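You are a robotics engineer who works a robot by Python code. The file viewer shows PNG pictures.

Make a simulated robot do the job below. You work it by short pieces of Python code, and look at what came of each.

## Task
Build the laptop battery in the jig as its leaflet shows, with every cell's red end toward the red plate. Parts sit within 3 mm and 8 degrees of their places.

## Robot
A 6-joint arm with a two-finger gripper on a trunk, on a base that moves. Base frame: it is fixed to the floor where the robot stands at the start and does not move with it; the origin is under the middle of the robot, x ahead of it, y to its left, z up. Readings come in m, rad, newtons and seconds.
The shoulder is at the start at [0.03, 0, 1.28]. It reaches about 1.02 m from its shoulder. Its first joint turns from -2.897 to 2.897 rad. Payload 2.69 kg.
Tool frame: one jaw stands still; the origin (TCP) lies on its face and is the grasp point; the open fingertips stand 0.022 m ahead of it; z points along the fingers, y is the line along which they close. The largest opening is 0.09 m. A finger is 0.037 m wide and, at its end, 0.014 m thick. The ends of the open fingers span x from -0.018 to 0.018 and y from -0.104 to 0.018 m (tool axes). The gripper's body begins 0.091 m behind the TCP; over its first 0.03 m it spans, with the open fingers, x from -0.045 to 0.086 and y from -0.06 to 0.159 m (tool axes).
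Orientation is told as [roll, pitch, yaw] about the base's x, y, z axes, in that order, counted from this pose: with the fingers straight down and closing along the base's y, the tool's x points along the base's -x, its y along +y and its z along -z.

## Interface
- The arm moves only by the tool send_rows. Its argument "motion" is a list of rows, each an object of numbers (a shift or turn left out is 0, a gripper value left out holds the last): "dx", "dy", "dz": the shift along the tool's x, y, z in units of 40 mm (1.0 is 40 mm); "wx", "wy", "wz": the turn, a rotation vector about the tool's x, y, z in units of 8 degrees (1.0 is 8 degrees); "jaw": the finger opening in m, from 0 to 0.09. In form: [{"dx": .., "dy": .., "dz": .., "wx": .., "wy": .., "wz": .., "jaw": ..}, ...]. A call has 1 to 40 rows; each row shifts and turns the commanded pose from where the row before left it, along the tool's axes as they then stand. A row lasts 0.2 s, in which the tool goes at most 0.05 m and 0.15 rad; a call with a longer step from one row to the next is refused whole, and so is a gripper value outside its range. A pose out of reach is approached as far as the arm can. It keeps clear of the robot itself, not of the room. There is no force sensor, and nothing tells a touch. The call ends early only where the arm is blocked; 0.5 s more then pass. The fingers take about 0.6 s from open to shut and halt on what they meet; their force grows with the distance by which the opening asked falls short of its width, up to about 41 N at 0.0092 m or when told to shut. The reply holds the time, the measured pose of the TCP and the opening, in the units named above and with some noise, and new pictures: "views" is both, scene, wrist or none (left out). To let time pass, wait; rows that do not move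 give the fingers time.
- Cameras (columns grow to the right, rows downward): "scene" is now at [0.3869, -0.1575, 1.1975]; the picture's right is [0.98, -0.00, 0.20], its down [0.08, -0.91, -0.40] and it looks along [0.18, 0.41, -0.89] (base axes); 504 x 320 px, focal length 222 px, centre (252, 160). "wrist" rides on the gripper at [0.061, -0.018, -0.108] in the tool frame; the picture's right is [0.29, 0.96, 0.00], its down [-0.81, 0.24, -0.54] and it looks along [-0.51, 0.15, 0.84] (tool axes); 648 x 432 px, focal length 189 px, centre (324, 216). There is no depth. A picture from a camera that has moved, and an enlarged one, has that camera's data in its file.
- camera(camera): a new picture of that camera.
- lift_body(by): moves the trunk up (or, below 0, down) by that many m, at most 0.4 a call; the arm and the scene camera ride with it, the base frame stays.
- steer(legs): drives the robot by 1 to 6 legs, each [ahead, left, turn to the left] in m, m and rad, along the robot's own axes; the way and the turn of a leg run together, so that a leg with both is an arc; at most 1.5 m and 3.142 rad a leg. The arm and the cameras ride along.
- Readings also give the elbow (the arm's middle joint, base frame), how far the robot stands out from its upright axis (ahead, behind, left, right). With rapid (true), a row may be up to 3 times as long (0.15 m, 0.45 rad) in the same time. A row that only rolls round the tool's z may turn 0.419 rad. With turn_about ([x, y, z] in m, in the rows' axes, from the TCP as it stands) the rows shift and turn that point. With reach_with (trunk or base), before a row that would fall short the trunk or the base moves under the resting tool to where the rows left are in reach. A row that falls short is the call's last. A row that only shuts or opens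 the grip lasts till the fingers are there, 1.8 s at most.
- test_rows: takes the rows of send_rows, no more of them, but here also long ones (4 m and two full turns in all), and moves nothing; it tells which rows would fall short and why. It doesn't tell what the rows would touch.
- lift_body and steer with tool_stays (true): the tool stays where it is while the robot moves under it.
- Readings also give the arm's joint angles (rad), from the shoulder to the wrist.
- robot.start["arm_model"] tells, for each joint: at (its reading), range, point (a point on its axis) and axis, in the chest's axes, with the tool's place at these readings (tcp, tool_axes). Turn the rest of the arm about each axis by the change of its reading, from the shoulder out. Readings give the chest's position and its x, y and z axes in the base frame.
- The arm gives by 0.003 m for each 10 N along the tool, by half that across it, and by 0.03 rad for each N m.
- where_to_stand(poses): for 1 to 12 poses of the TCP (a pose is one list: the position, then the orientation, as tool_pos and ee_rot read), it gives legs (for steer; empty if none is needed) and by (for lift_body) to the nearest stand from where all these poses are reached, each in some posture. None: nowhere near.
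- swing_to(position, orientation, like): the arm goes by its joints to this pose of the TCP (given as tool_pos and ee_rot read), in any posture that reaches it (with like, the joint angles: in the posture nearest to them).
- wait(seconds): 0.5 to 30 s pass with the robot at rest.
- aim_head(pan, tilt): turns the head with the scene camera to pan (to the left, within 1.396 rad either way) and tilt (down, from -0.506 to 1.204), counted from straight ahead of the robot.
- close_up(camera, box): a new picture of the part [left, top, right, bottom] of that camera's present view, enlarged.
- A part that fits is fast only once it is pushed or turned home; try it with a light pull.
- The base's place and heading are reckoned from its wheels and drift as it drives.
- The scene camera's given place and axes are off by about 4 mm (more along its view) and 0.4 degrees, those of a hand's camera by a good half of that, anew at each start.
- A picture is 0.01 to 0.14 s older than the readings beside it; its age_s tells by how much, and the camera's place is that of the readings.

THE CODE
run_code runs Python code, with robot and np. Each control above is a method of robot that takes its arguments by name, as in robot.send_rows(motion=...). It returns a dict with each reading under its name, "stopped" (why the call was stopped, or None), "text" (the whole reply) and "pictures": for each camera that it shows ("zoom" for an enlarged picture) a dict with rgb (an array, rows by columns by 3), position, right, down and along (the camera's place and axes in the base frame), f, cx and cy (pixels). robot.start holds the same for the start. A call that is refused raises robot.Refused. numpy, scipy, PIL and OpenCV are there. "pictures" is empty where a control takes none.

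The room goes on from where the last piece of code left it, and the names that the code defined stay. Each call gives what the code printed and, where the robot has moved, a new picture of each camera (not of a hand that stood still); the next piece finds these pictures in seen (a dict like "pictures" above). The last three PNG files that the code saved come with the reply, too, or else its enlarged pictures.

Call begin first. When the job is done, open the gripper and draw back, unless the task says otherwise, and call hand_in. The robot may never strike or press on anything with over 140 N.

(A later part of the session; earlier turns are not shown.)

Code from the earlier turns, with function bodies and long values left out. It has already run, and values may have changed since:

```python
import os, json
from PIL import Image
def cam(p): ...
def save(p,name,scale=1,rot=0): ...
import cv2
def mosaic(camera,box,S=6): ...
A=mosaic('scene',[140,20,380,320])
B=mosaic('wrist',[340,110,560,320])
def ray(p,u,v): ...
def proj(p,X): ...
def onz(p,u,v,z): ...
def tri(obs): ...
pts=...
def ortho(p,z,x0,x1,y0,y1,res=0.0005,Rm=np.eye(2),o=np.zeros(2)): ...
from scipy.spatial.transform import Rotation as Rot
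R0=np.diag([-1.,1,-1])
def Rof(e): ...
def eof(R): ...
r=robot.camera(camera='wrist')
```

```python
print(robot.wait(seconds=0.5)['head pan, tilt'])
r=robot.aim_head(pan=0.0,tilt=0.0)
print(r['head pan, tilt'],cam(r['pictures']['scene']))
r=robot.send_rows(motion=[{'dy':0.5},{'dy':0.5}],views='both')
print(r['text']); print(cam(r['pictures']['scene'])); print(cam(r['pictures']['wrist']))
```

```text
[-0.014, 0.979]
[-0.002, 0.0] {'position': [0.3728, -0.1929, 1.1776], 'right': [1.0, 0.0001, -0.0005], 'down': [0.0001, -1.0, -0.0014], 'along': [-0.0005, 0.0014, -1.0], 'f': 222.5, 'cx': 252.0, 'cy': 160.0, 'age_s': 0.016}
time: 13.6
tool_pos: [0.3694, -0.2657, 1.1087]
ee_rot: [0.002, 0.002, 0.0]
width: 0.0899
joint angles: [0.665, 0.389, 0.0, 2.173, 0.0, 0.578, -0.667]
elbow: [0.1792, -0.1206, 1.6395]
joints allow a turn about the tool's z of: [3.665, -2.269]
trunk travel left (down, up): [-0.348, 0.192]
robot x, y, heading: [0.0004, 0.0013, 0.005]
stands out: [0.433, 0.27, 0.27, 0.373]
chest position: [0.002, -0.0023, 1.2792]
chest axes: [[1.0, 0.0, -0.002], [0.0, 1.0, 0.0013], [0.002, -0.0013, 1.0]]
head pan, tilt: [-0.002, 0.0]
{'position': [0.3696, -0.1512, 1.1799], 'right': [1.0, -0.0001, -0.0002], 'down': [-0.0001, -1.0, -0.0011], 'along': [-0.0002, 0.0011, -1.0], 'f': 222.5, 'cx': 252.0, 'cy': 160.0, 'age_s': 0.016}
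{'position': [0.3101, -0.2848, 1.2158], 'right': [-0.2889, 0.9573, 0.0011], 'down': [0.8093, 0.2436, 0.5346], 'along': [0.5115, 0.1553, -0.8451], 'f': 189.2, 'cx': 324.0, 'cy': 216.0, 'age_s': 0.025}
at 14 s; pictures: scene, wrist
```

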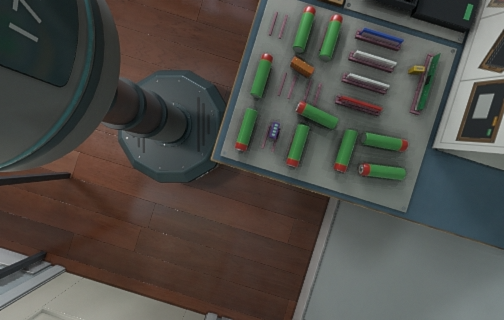

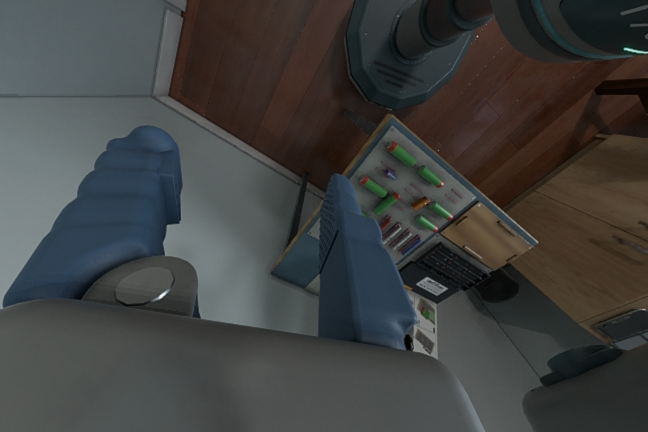

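```python
def campose(p):
    return np.array(p['position']), np.stack([p['right'],p['down'],p['along']],1)
def show(r):
    R=Rof(r['ee_rot']); t=np.array(r['tool_pos'])
    s=''
    for n in ('wrist','scene'):
        if n in r['pictures']:
            c,Rc=campose(r['pictures'][n]); s+=' %s %s %s'%(n,np.round(c,4),np.round(R.T@(c-t),4))
    print(r['time'],r['tool_pos'],r['ee_rot'],s)
for i in range(3): show(robot.send_rows(motion=[{}],views='both'))
for i in range(3):
    show(robot.send_rows(motion=[{'dy':0.5},{'dy':0.5}],views='both'))
    show(robot.send_rows(motion=[{}],views='both'))
for i in range(2):
    show(robot.send_rows(motion=[{'dx':-0.5},{'dx':-0.5}],views='both'))
    show(robot.send_rows(motion=[{}],views='both'))
for i in range(5):
    show(robot.send_rows(motion=[{'dx':0.025}],views='both'))
```

```text
14.2 [0.3694, -0.2666, 1.1077] [0.002, 0.002, 0.0]  wrist [ 0.3097 -0.2846  1.2169] [ 0.0599 -0.0178 -0.1091] scene [ 0.3699 -0.1515  1.1806] [-0.0004  0.1152 -0.0727]
14.5 [0.3694, -0.2666, 1.1077] [0.002, 0.002, 0.0]  wrist [ 0.3098 -0.2846  1.217 ] [ 0.0598 -0.0178 -0.1092] scene [ 0.3699 -0.1515  1.1806] [-0.0004  0.1152 -0.0727]
14.8 [0.3694, -0.2666, 1.1077] [0.002, 0.002, 0.0]  wrist [ 0.3097 -0.2846  1.2169] [ 0.0599 -0.0178 -0.1091] scene [ 0.3699 -0.1515  1.1806] [-0.0004  0.1152 -0.0727]
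15.7 [0.3708, -0.2271, 1.1085] [0.0, 0.002, 0.0]  wrist [ 0.3094 -0.2454  1.2156] [ 0.0616 -0.0183 -0.107 ] scene [ 0.3705 -0.1116  1.1801] [ 0.0004  0.1155 -0.0716]
16.0 [0.3707, -0.227, 1.1086] [0.002, 0.002, 0.0]  wrist [ 0.3092 -0.2454  1.2156] [ 0.0617 -0.0182 -0.1069] scene [ 0.3704 -0.1116  1.1803] [ 0.0004  0.1155 -0.0715]
17.0 [0.3699, -0.1851, 1.1096] [0.002, 0.002, 0.0]  wrist [ 0.3099 -0.2034  1.2177] [ 0.0602 -0.0181 -0.108 ] scene [ 0.3708 -0.071   1.1812] [-0.0008  0.1142 -0.0714]
17.4 [0.3701, -0.1852, 1.1094] [0.002, 0.002, 0.0]  wrist [ 0.3101 -0.2036  1.2175] [ 0.0602 -0.0182 -0.108 ] scene [ 0.371  -0.0711  1.1811] [-0.0008  0.1142 -0.0715]
18.6 [0.3699, -0.1442, 1.1082] [0.002, 0.002, 0.0]  wrist [ 0.3104 -0.1627  1.2171] [ 0.0597 -0.0183 -0.1088] scene [ 0.3713 -0.03    1.1798] [-0.0013  0.1143 -0.0714]
18.9 [0.3699, -0.1443, 1.1081] [0.002, 0.002, 0.0]  wrist [ 0.3104 -0.1628  1.2171] [ 0.0597 -0.0183 -0.1089] scene [ 0.3713 -0.0301  1.1798] [-0.0013  0.1143 -0.0715]
19.8 [0.4127, -0.146, 1.1083] [0.002, 0.003, 0.0]  wrist [ 0.3525 -0.1643  1.2157] [ 0.0605 -0.0181 -0.1073] scene [ 0.4124 -0.0313  1.1796] [ 0.0005  0.1148 -0.0711]
20.0 [0.4124, -0.146, 1.1083] [0.002, 0.003, 0.0]  wrist [ 0.3521 -0.1643  1.2156] [ 0.0606 -0.0181 -0.1072] scene [ 0.4121 -0.0313  1.1796] [ 0.0005  0.1148 -0.0711]
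20.9 [0.4524, -0.1479, 1.1081] [0.001, 0.006, 0.001]  wrist [ 0.3927 -0.167   1.2167] [ 0.0604 -0.0189 -0.1083] scene [ 0.4528 -0.0332  1.1802] [-1.000e-04  1.148e-01 -7.200e-02]
21.1 [0.4523, -0.1479, 1.1081] [0.0, 0.002, 0.0]  wrist [ 0.3921 -0.168   1.2165] [ 0.0604 -0.0201 -0.1083] scene [ 0.4526 -0.0332  1.1802] [-0.0002  0.1147 -0.0721]
21.6 [0.452, -0.1478, 1.1077] [0.0, 0.002, 0.0]  wrist [ 0.3917 -0.1666  1.2166] [ 0.0605 -0.0188 -0.1088] scene [ 0.4517 -0.0327  1.1796] [ 0.0004  0.1151 -0.0719]
22.1 [0.4509, -0.1481, 1.1072] [0.0, 0.002, 0.0]  wrist [ 0.3905 -0.1652  1.2161] [ 0.0606 -0.0171 -0.1088] scene [ 0.4509 -0.0326  1.1794] [ 1.000e-04  1.155e-01 -7.220e-02]
22.5 [0.4497, -0.1465, 1.1076] [0.0, 0.002, 0.0]  wrist [ 0.3897 -0.1652  1.2156] [ 0.0602 -0.0187 -0.1079] scene [ 0.4501 -0.0314  1.1792] [-0.0003  0.1151 -0.0716]
22.9 [0.4485, -0.1454, 1.1069] [0.0, 0.002, 0.0]  wrist [ 0.3884 -0.1652  1.2152] [ 0.0603 -0.0198 -0.1082] scene [ 0.4492 -0.0311  1.179 ] [-0.0006  0.1143 -0.0721]
23.4 [0.4474, -0.1468, 1.1067] [0.0, 0.002, 0.0]  wrist [ 0.3875 -0.1652  1.2148] [ 0.0601 -0.0184 -0.108 ] scene [ 0.4472 -0.0321  1.1788] [ 0.0003  0.1147 -0.0721]
at 23 s; pictures: scene, wrist
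```

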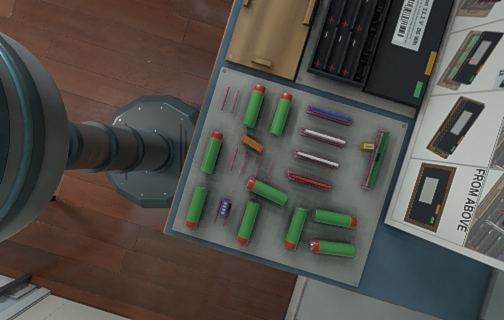

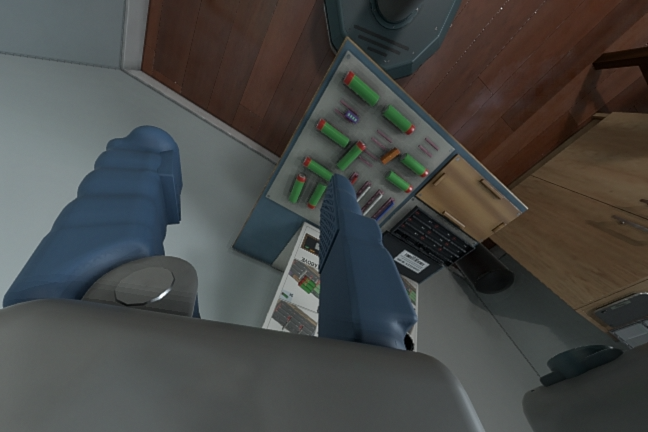

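```python
import time
t0=time.time(); z=robot.close_up(camera='scene',box=[200,80,284,133.3]); print(time.time()-t0)
t0=time.time(); z=robot.close_up(camera='wrist',box=[200,80,308,152]); print(time.time()-t0)
t0=time.time(); z=robot.camera(camera='wrist'); print(time.time()-t0)
for i in range(3):
    print(cam(robot.camera(camera='wrist')['pictures']['wrist']))
r=robot.wait(seconds=0.5); print(r['text'])
print(os.cpu_count()); import scipy; print(scipy.__version__, cv2.__version__)
```

```text
0.5402812957763672
0.5245273113250732
0.46035003662109375
{'position': [0.3875, -0.1652, 1.2148], 'right': [-0.2872, 0.9579, 0.0013], 'down': [0.8095, 0.242, 0.5349], 'along': [0.512, 0.1547, -0.8449], 'f': 189.2, 'cx': 324.0, 'cy': 216.0, 'age_s': 0.038}
{'position': [0.3875, -0.1652, 1.2148], 'right': [-0.2872, 0.9579, 0.0013], 'down': [0.8095, 0.242, 0.5349], 'along': [0.512, 0.1547, -0.8449], 'f': 189.2, 'cx': 324.0, 'cy': 216.0, 'age_s': 0.038}
{'position': [0.3875, -0.1652, 1.2148], 'right': [-0.2872, 0.9579, 0.0013], 'down': [0.8095, 0.242, 0.5349], 'along': [0.512, 0.1547, -0.8449], 'f': 189.2, 'cx': 324.0, 'cy': 216.0, 'age_s': 0.038}
time: 23.9
tool_pos: [0.4476, -0.1467, 1.1067]
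ee_rot: [0.0, 0.002, 0.0]
width: 0.0899
joint angles: [0.339, 0.41, 0.0, 2.142, 0.002, 0.59, -0.34]
elbow: [0.2177, -0.067, 1.6362]
trunk travel left (down, up): [-0.348, 0.192]
robot x, y, heading: [0.0004, 0.0013, 0.005]
stands out: [0.507, 0.27, 0.27, 0.27]
chest position: [0.0045, -0.001, 1.2775]
chest axes: [[1.0, 0.0, -0.0025], [0.0, 1.0, 0.0008], [0.0025, -0.0008, 1.0]]
head pan, tilt: [-0.002, 0.0]
2
1.16.1 4.12.0
at 24 s; pictures: scene, wrist, 086_zoom.png, 087_zoom.png
```

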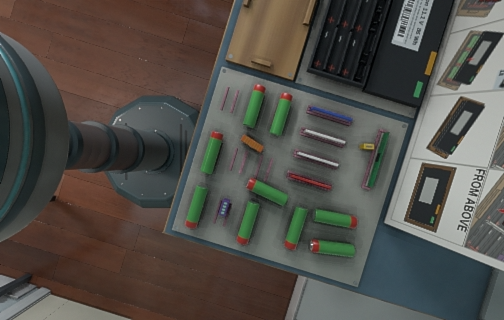

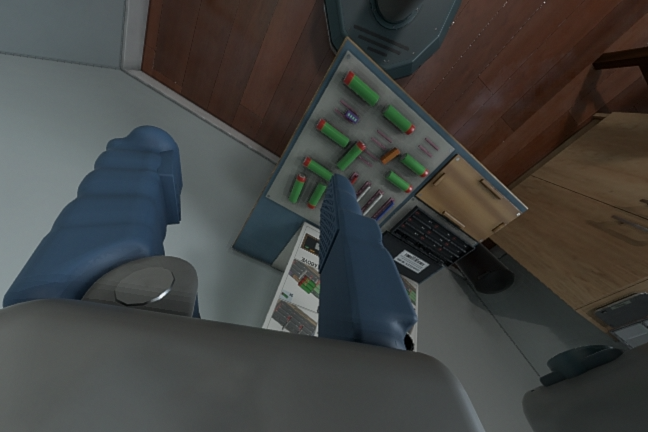

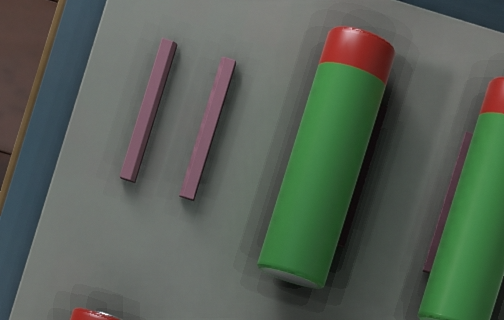

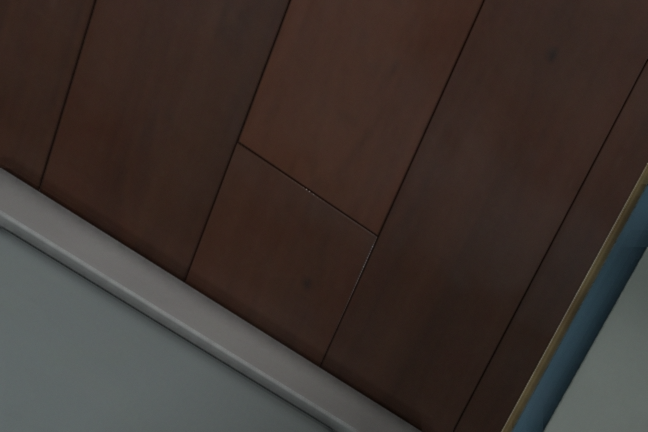

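```python
S={'r':robot.wait(seconds=0.5)}
def pose():
    r=S['r']; return np.array(r['tool_pos']),Rof(r['ee_rot'])
def rows_between(p0,Ra,p1,Rb,step=0.03,astep=0.12,n=None,jaw=None):
    rv=Rot.from_matrix(Ra.T@Rb).as_rotvec()
    if n is None: n=max(1,int(np.ceil(np.linalg.norm(p1-p0)/step-1e-6)),int(np.ceil(np.linalg.norm(rv)/astep-1e-6)))
    rows=[]; R=Ra.copy(); dR=Rot.from_rotvec(rv/n).as_matrix()
    for i in range(n):
        d=R.T@(p1-p0)/n/0.04; w=rv/n/np.radians(8)
        row=dict(dx=float(d[0]),dy=float(d[1]),dz=float(d[2]),wx=float(w[0]),wy=float(w[1]),wz=float(w[2]))
        if jaw is not None: row['jaw']=jaw
        rows.append(row); R=R@dR
    return rows
def send(rows,views='none'):
    for i in range(0,len(rows),40):
        r=robot.send_rows(motion=rows[i:i+40],views=views); S['r']=r
        if r['stopped']: print('STOPPED',r['stopped']); break
    return r
def Ryaw(y): return Rof([0,0,y])
def goto(p,R=None,step=0.03,astep=0.12,jaw=None,views='none'):
    p0,Ra=pose()
    if R is None: R=Ra
    return send(rows_between(p0,Ra,np.array(p,float),R,step,astep,jaw=jaw),views)
PSI=-0.296
shots=[]
def survey(p,R,sbox=None,wbox=None,Sc=3):
    r=goto(p,R); r=robot.wait(seconds=0.6); S['r']=r
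    d={'r':r}
    if sbox: d['scene']=mosaic('scene',sbox,Sc)
    if wbox: d['wrist']=mosaic('wrist',wbox,Sc)
    shots.append(d); print(len(shots)-1,np.round(np.array(r['tool_pos'])-p,4),r['ee_rot'],r['joint angles'])
    return d
d=survey([0.50,-0.16,1.0],Ryaw(PSI),[0,0,504,320],[150,0,648,360])
save(d['scene'],'a.png'); save(d['wrist'],'b.png')
```

```text
0 [ 0.0008 -0.002   0.0018] [0.0, -0.003, -0.294] [0.332, 0.71, 0.0, 1.977, 0.003, 0.449, -0.042]
at 26 s; pictures: scene, wrist, a.png, b.png
```

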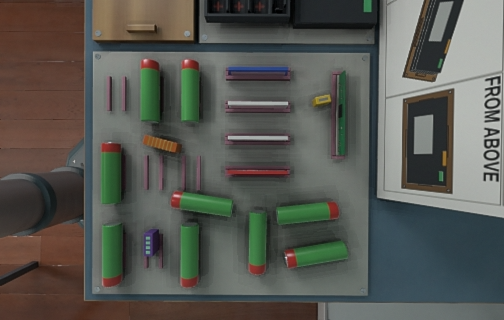

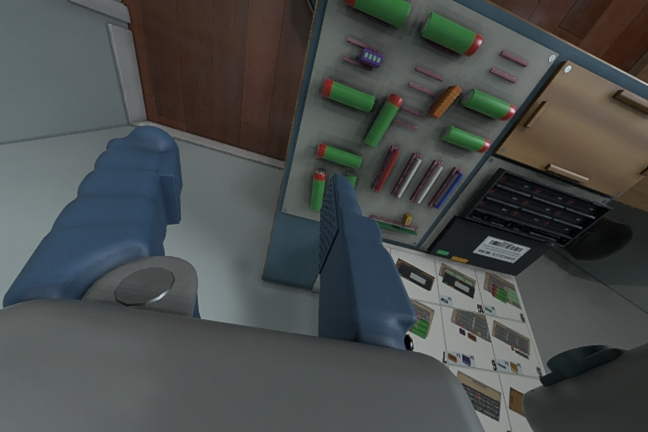

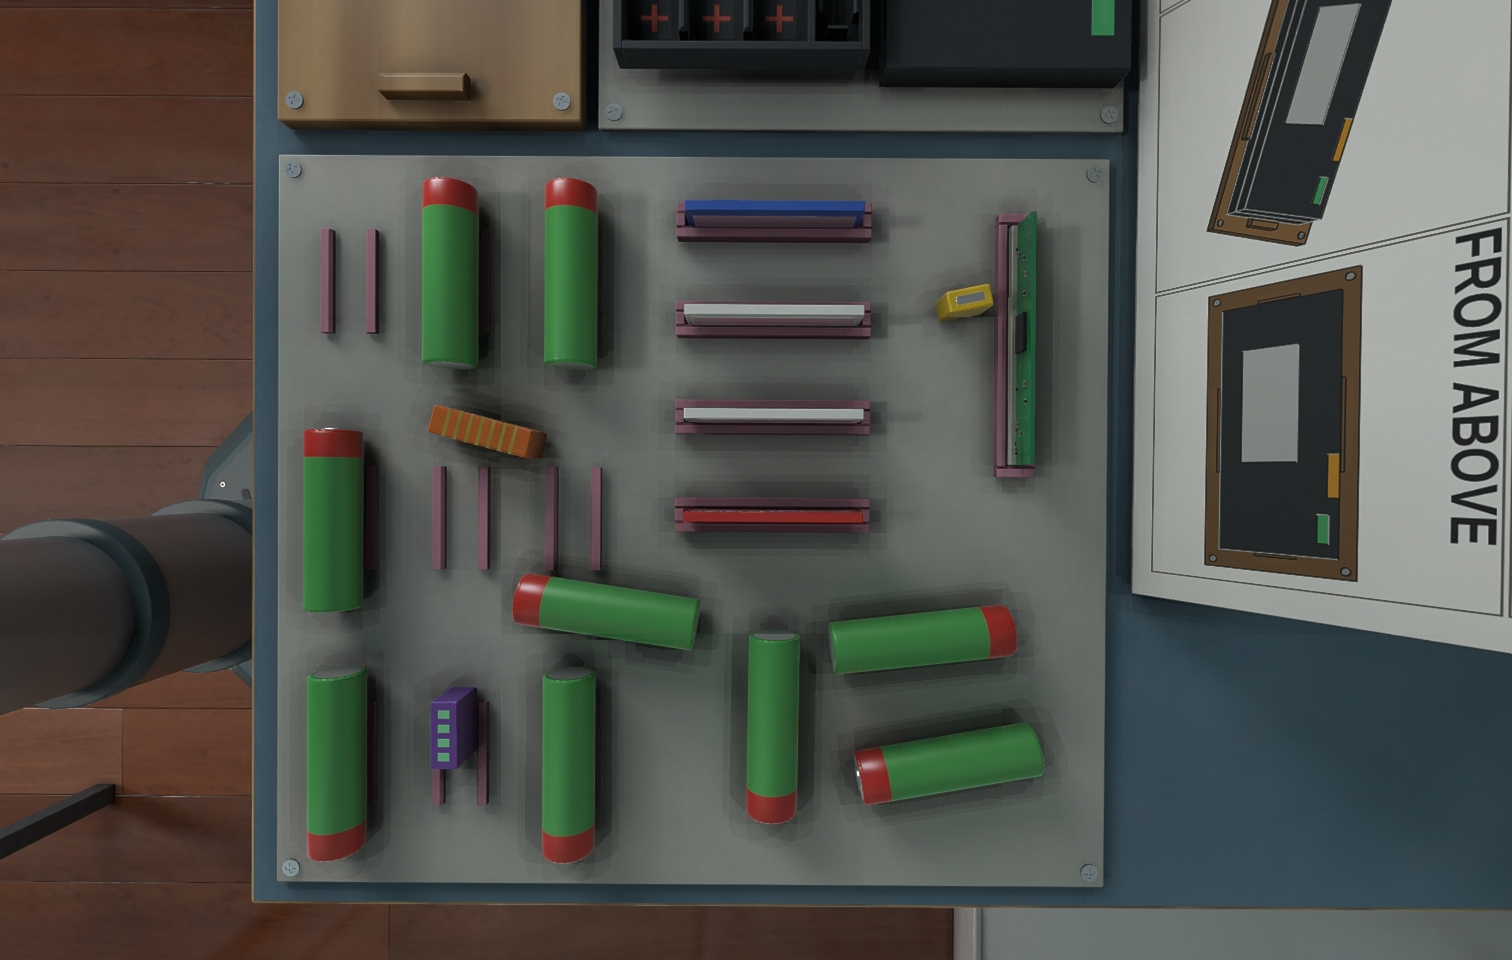

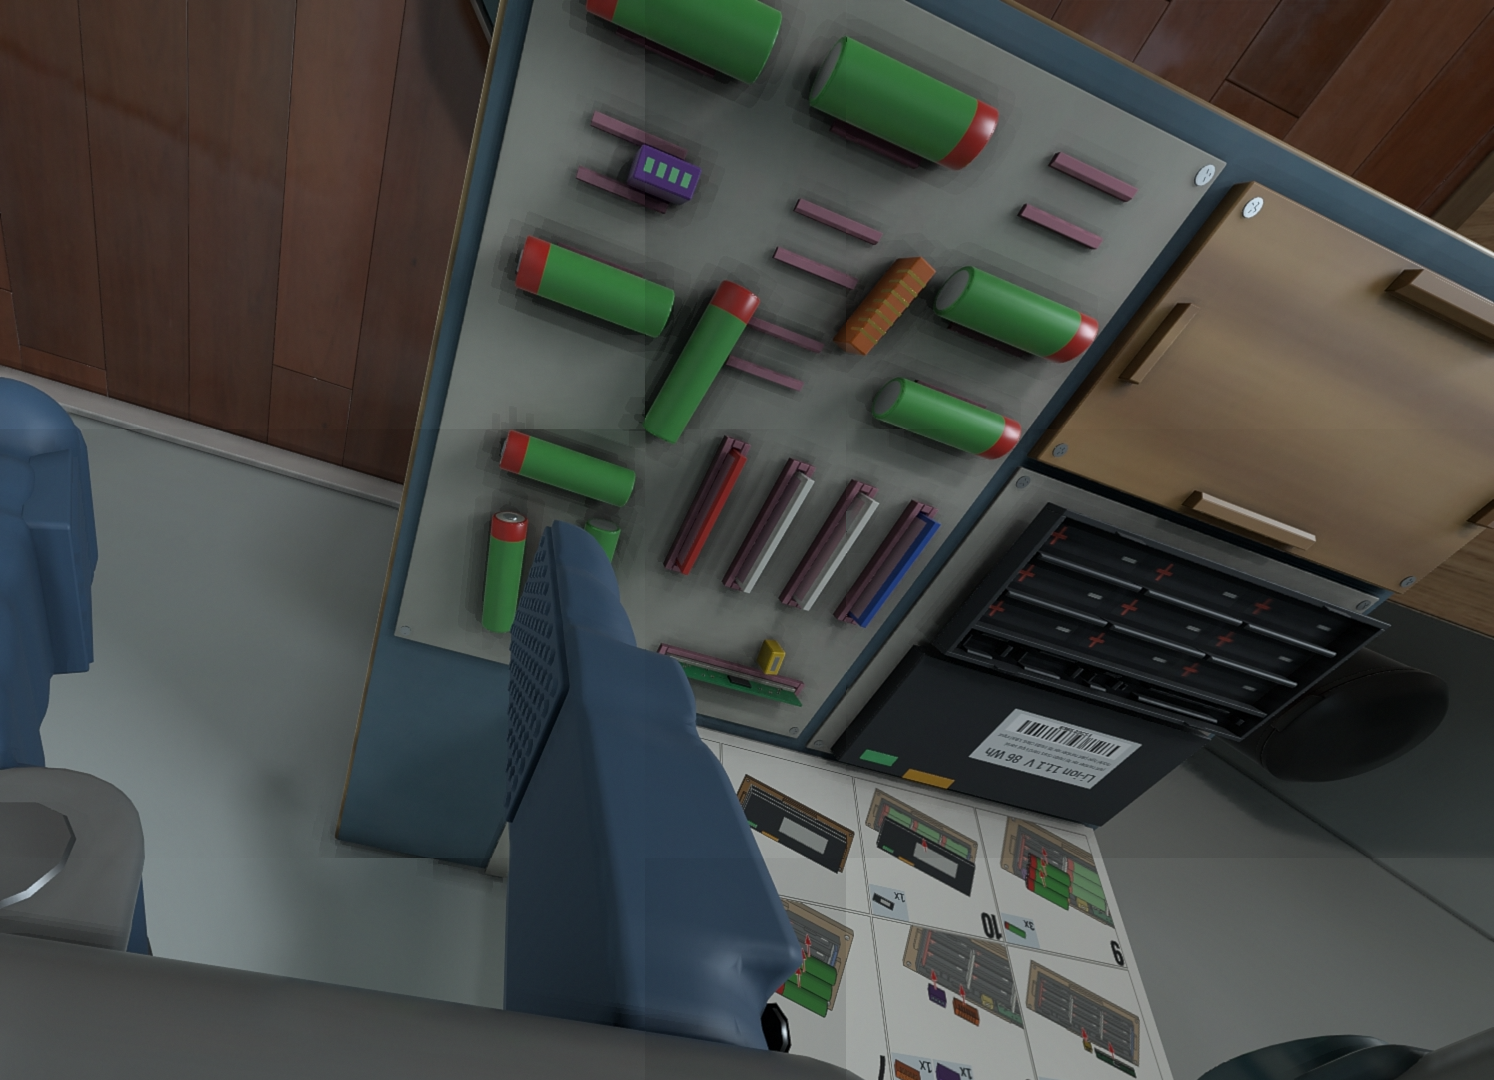

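```python
d=survey([0.56,0.125,0.99],Ryaw(PSI),[0,0,504,320],[150,0,648,360])
save(d['scene'],'a.png'); save(d['wrist'],'b.png')
```

```text
1 [-0.0018  0.0045 -0.003 ] [0.0, -0.001, -0.292] [-0.241, 0.799, 0.0, 1.824, -0.003, 0.513, 0.536]
at 29 s; pictures: scene, wrist, a.png, b.png
```

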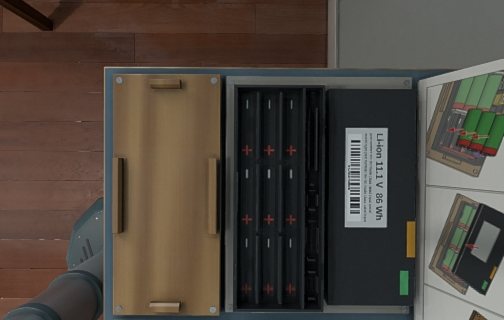

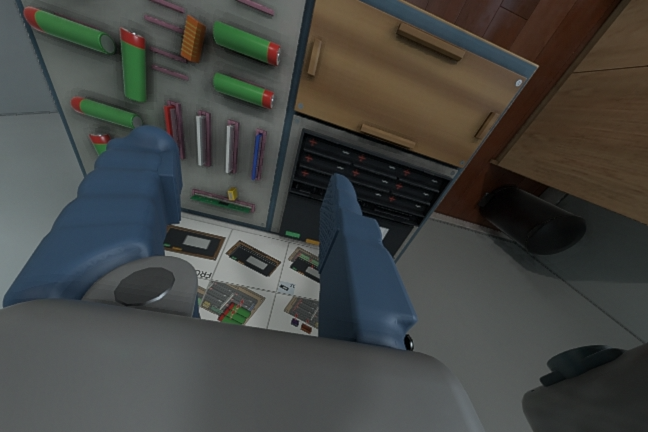

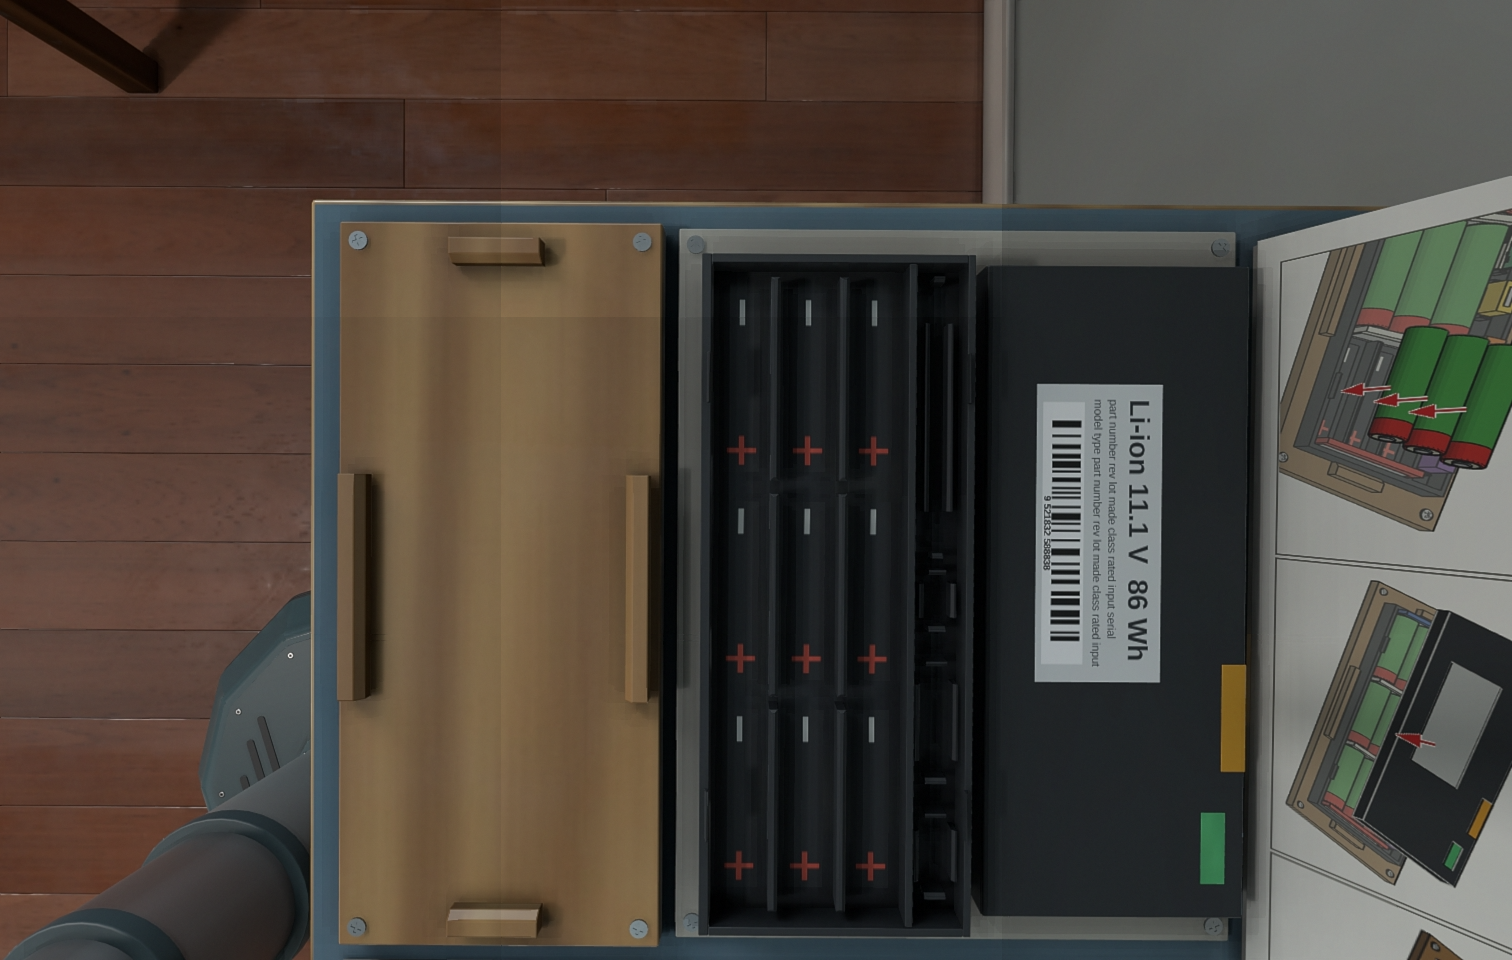

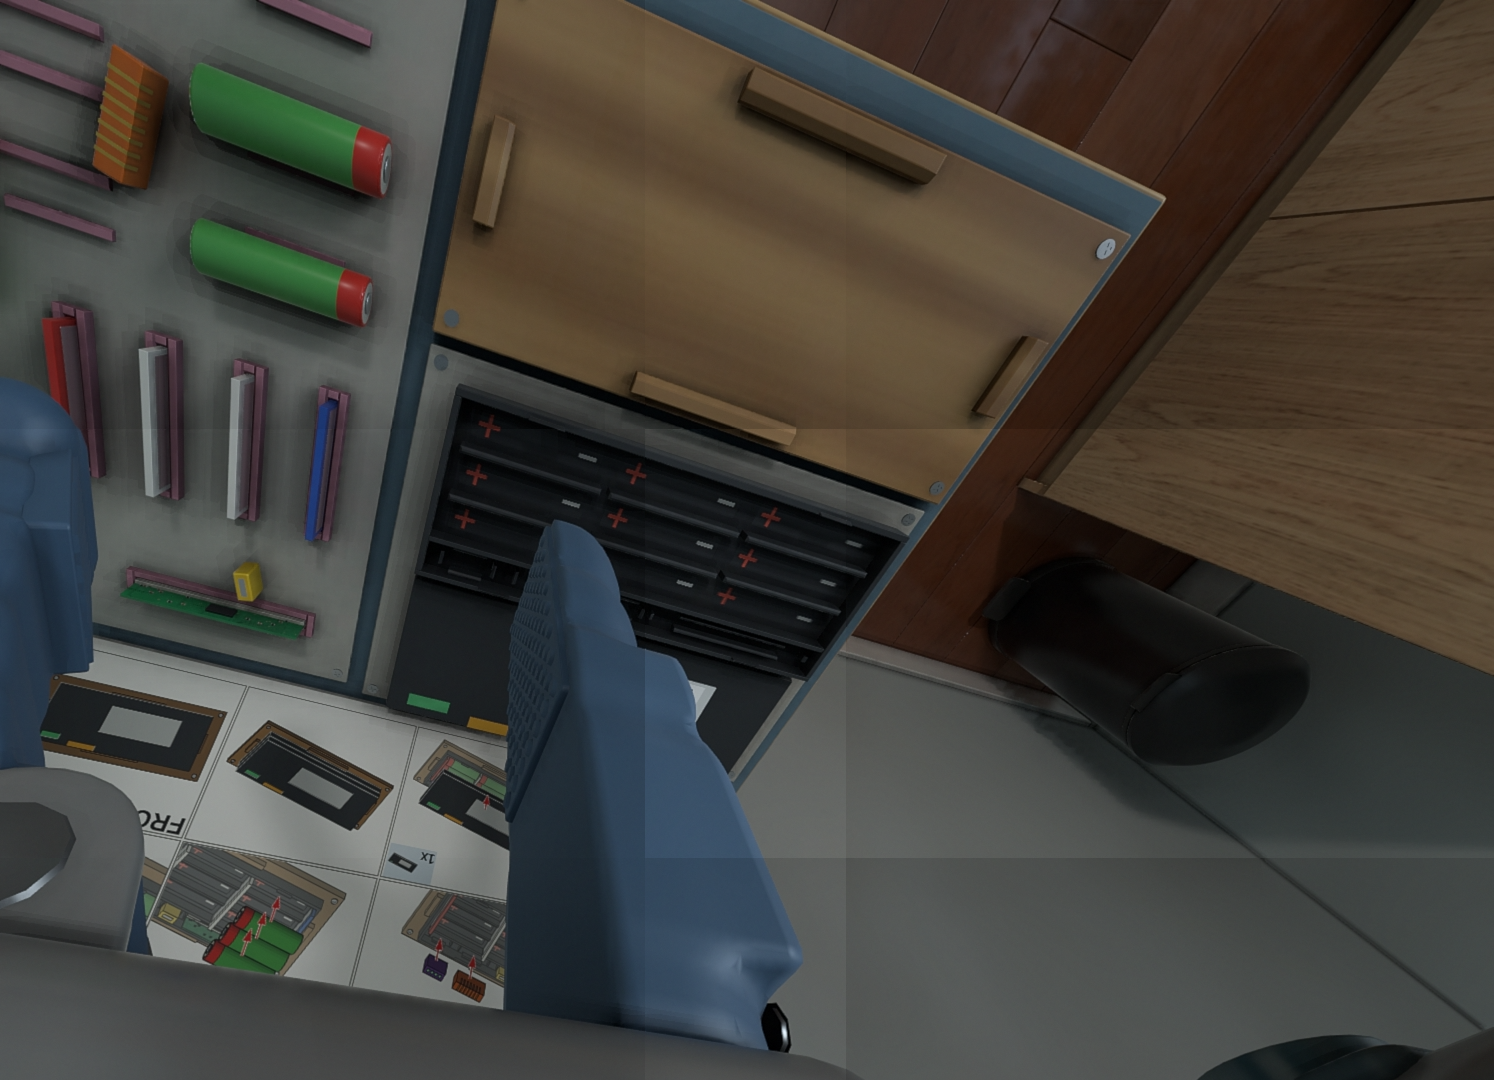

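```python
def RT(psi): return np.array([[np.cos(psi),-np.sin(psi),0],[np.sin(psi),np.cos(psi),0],[0,0,1]])
O=np.array([0.404,0.122,0]); 
def W(u,v,z): return O+RT(PSI)@np.array([u,v,z])
def T(X): return (np.asarray(X)-O)@RT(PSI)
full=[0,0,504,320]; wfull=[0,0,648,300]
survey(W(0.10,0.10,0.97),Ryaw(PSI+np.pi/2),full,wfull)
survey(W(0.20,-0.08,0.97),Ryaw(PSI+np.pi/2),full,wfull)
survey(W(0.14,-0.02,1.05),Ryaw(PSI+0.7),full,wfull)
survey(W(0.12,-0.12,0.95),Ryaw(PSI),full,wfull)
print(S['r']['text'])
```

```text
2 [ 0.0003 -0.0035  0.0023] [0.002, 0.002, 1.268] [-0.358, 0.819, 0.0, 1.85, -0.002, 0.471, -0.906]
3 [-0.0003  0.0021  0.0006] [-0.001, -0.004, 1.277] [0.023, 0.833, 0.0, 1.82, 0.007, 0.482, -1.306]
4 [0.0018 0.0008 0.0005] [-0.001, 0.003, 0.403] [-0.124, 0.627, 0.0, 1.948, 0.0, 0.564, -0.279]
5 [-0.0006 -0.001  -0.0003] [0.003, 0.005, -0.294] [0.065, 0.78, 0.0, 2.094, 0.012, 0.267, 0.22]
time: 41.8
tool_pos: [0.4832, -0.0288, 0.9497]
ee_rot: [0.003, 0.005, -0.294]
width: 0.0899
joint angles: [0.065, 0.78, 0.0, 2.094, 0.012, 0.267, 0.22]
elbow: [0.3425, -0.022, 1.5428]
trunk travel left (down, up): [-0.348, 0.192]
robot x, y, heading: [0.0004, 0.0013, 0.005]
stands out: [0.566, 0.27, 0.27, 0.27]
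chest position: [0.004, -0.0007, 1.279]
chest axes: [[1.0, 0.0, -0.0032], [0.0, 1.0, 0.0002], [0.0032, -0.0002, 1.0]]
head pan, tilt: [-0.002, 0.0]
at 42 s; pictures: scene, wrist, 280_zoom.png, 281_zoom.png, 282_zoom.png
```

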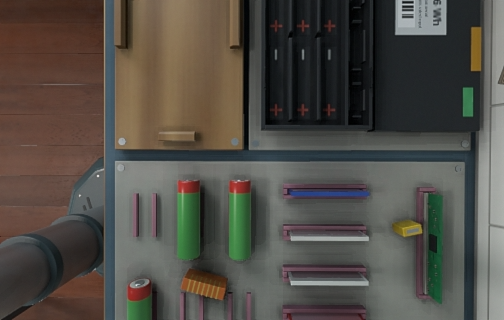

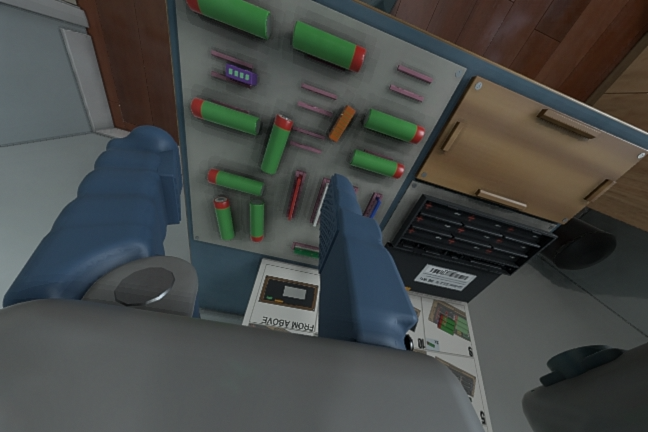

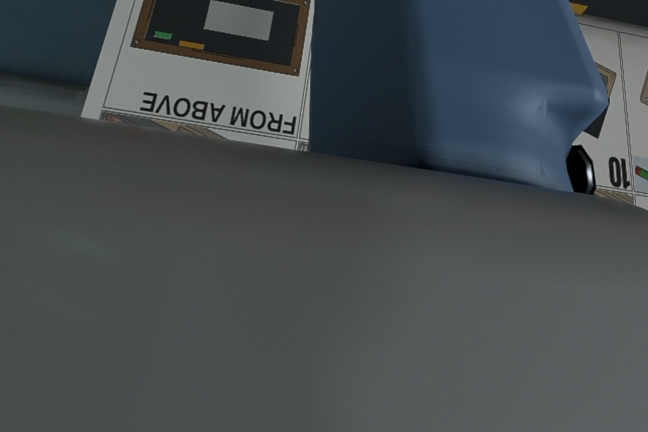

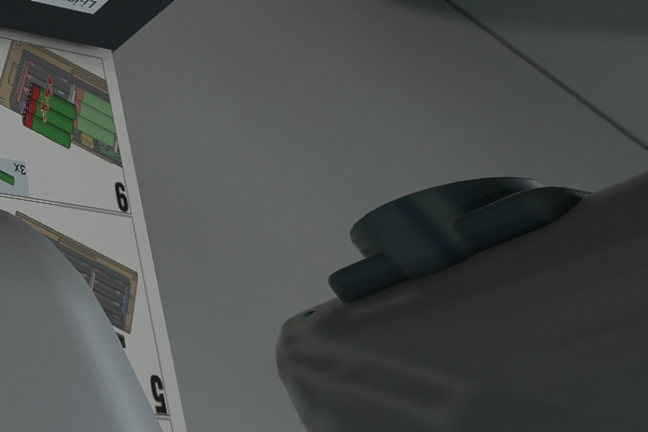

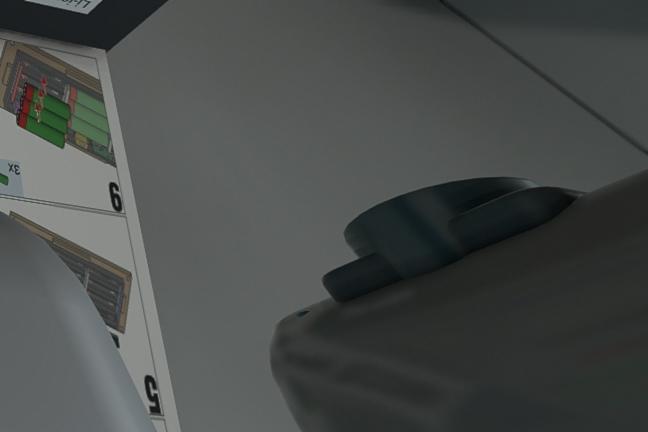

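```python
survey(W(0.04,-0.06,1.0),Ryaw(PSI-np.pi/2),full,wfull)
survey(W(0.03,0.12,0.97),Ryaw(PSI-np.pi/2),full,wfull)
print(S['r']['text'])
```

```text
6 [-0.0014  0.0009 -0.0017] [0.005, -0.003, -1.87] [-0.14, 0.602, 0.0, 2.288, -0.019, 0.244, 2.03]
7 [ 0.0005 -0.0001 -0.0025] [0.006, 0.0, -1.86] [-0.48, 0.778, 0.0, 1.979, -0.012, 0.377, 2.353]
time: 48.8
tool_pos: [0.4682, 0.2279, 0.9675]
ee_rot: [0.006, 0.0, -1.86]
width: 0.0899
joint angles: [-0.48, 0.778, 0.0, 1.979, -0.012, 0.377, 2.353]
elbow: [0.306, 0.1476, 1.5405]
trunk travel left (down, up): [-0.348, 0.192]
robot x, y, heading: [0.0004, 0.0013, 0.005]
stands out: [0.61, 0.27, 0.316, 0.27]
chest position: [0.0039, 0.0018, 1.2793]
chest axes: [[1.0, 0.0, -0.003], [0.0, 1.0, -0.0013], [0.003, 0.0013, 1.0]]
head pan, tilt: [-0.002, 0.0]
at 49 s; pictures: scene, wrist, 345_zoom.png, 346_zoom.png, 347_zoom.png
```

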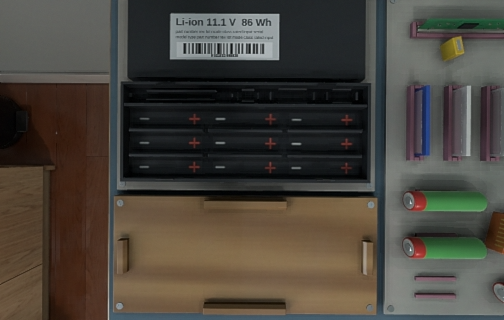

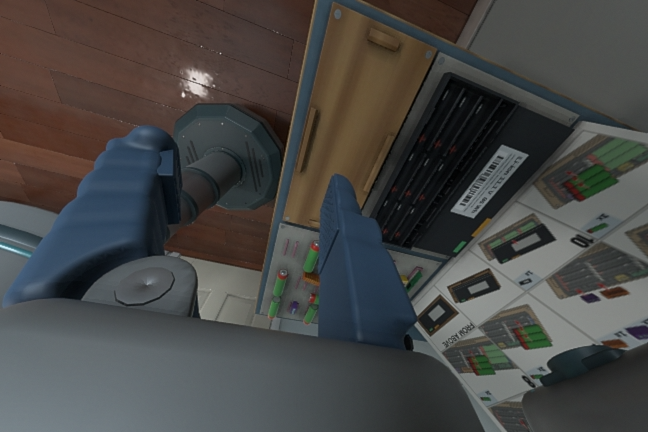

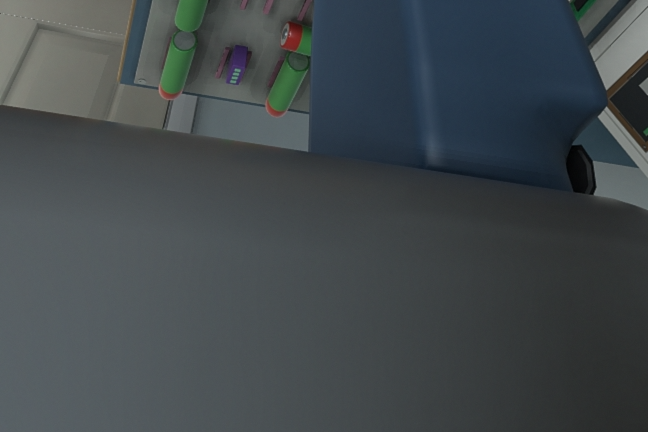

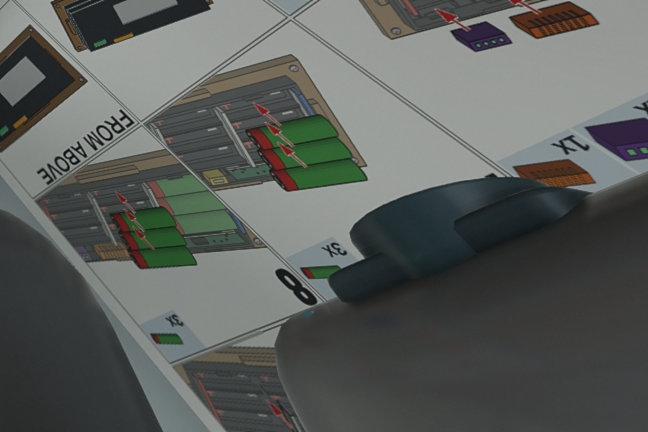

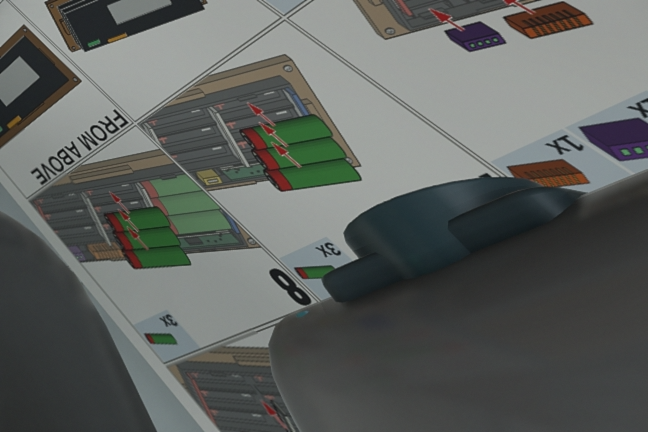

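```python
from scipy.optimize import least_squares
from scipy import ndimage as ndi
s0,s1=shots[0]['scene'],shots[1]['scene']
LM={}
for k,uv in dict(m1=(291,868),m2=(294,170),m3=(1094,174),m4=(1089,873),k3=(1109,114)).items(): LM[k]=onz(s0,*uv,0.815)
for k,uv in dict(j1=(357,928),j2=(639,929),j3=(358,240),j4=(642,242)).items(): LM[k]=onz(s1,*uv,0.821)
for k,uv in dict(k1=(692,922),k2=(696,245),k4=(1220,247)).items(): LM[k]=onz(s1,*uv,0.815)
for i,uv in enumerate([(738,865),(804,866),(870,866),(740,658),(806,659),(872,659),(741,450),(807,451),(873,451)]): LM['x%d'%i]=onz(s1,*uv,0.819)
def patch(p,X,half=0.012,res=0.0001):
    return ortho(p,X[2],-half+res/2,half,-half,half-res/2,res,RT(PSI)[:2,:2],X[:2])
def ringk(r,res,w=0.00018):
    n=int(r/res)+8; y,x=np.mgrid[-n:n+1,-n:n+1]; d=np.hypot(x,y)+1e-9
    k=np.exp(-0.5*((d*res-r)/w)**2); k/=k.sum()
    return (k*x/d).astype(np.float32),(k*y/d).astype(np.float32)
def subpix(sc,iy,ix):
    if not(0<iy<sc.shape[0]-1 and 0<ix<sc.shape[1]-1): return iy,ix
    f=lambda a,b,c:0.5*(a-c)/(a-2*b+c)
    return iy+f(*sc[iy-1:iy+2,ix]),ix+f(*sc[iy,ix-1:ix+2])
def detect(p,k,X,half=0.012,res=0.0001,rs=0.0032,lim=None):
    uv=proj(p,X); H,Wd=p['rgb'].shape[:2]
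    if (X-p['position'])@p['along']<0.02 or not(8<uv[0]<Wd-8 and 8<uv[1]<H-8): return None
    P=patch(p,X,half,res); I=np.log(P.astype(np.float32)+8)
    if k[0]=='x':
        red=np.clip(I[...,0]-I[...,1],0,None)
        n=60; y,x=np.mgrid[-n:n+1,-n:n+1]*res
        K=(((abs(x)<0.0007)&(abs(y)<0.0048))|((abs(y)<0.0007)&(abs(x)<0.0048))).astype(np.float32); K/=K.sum()
        sc=cv2.filter2D(cv2.GaussianBlur(red,(0,0),3),-1,K)
    else:
        I=cv2.GaussianBlur(I,(0,0),1.5)
        gx=cv2.Sobel(I,-1,1,0)/8; gy=cv2.Sobel(I,-1,0,1)/8
        kx,ky=ringk(rs,res)
        # blue-minus-red and brightness, radial
        c=[np.array([-1,0,1.]),np.array([1,1,1.])/3]
        sc=0
        for w,cc in zip((1,0.5),c):
            a=(gx@cc).astype(np.float32); b=(gy@cc).astype(np.float32)
            s=-(cv2.filter2D(a,-1,kx)+cv2.filter2D(b,-1,ky))
            sc=sc+w*(s if cc[0]<0 else np.abs(s))
        sc=sc*30
    m=sc.copy(); n=sc.shape[0]
    if lim: 
        yy,xx=np.mgrid[:n,:sc.shape[1]]; m[np.hypot(yy-n/2,xx-n/2)*res>lim]=-9
    iy,ix=np.unravel_index(np.argmax(m),sc.shape); fy,fx=subpix(sc,iy,ix)
    d=np.array([-half+res/2+fx*res,half-res/2-fy*res,0])
    Xn=X+RT(PSI)@d
    return proj(p,Xn),float(sc[iy,ix]),P,(fx,fy)
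def detect_all(views,half=0.012,lim=None):
    obs=[]; tiles=[]
    for (i,c),p in views.items():
        for k,X in LM.items():
            o=detect(p,k,X,half,lim=lim)
            if o is None: continue
            uv,s,P,(fx,fy)=o
            obs.append((i,c,k,uv,s))
            P=P.copy(); cv2.circle(P,(int(fx),int(fy)),40,(255,255,0),2); P=cv2.resize(P,(90,90),interpolation=cv2.INTER_AREA)
            cv2.putText(P,'%d%s %s'%(i,c[0],k),(1,10),0,0.4,(255,255,255)); cv2.putText(P,'%.2f'%s,(1,86),0,0.4,(255,255,255)); tiles.append(P)
    return obs,tiles
def sheet(tiles,name,n=18):
    tiles=list(tiles)
    while len(tiles)%n: tiles.append(np.zeros_like(tiles[0]))
    Image.fromarray(np.vstack([np.hstack(tiles[i:i+n]) for i in range(0,len(tiles),n)])).save(name)
views={(i,c):d[c] for i,d in enumerate(shots) for c in ('scene','wrist') if c in d}
obs,tiles=detect_all(views); sheet(tiles,'a.png'); print(len(obs))
```

```text
256
at 49 s; pictures: a.png
```

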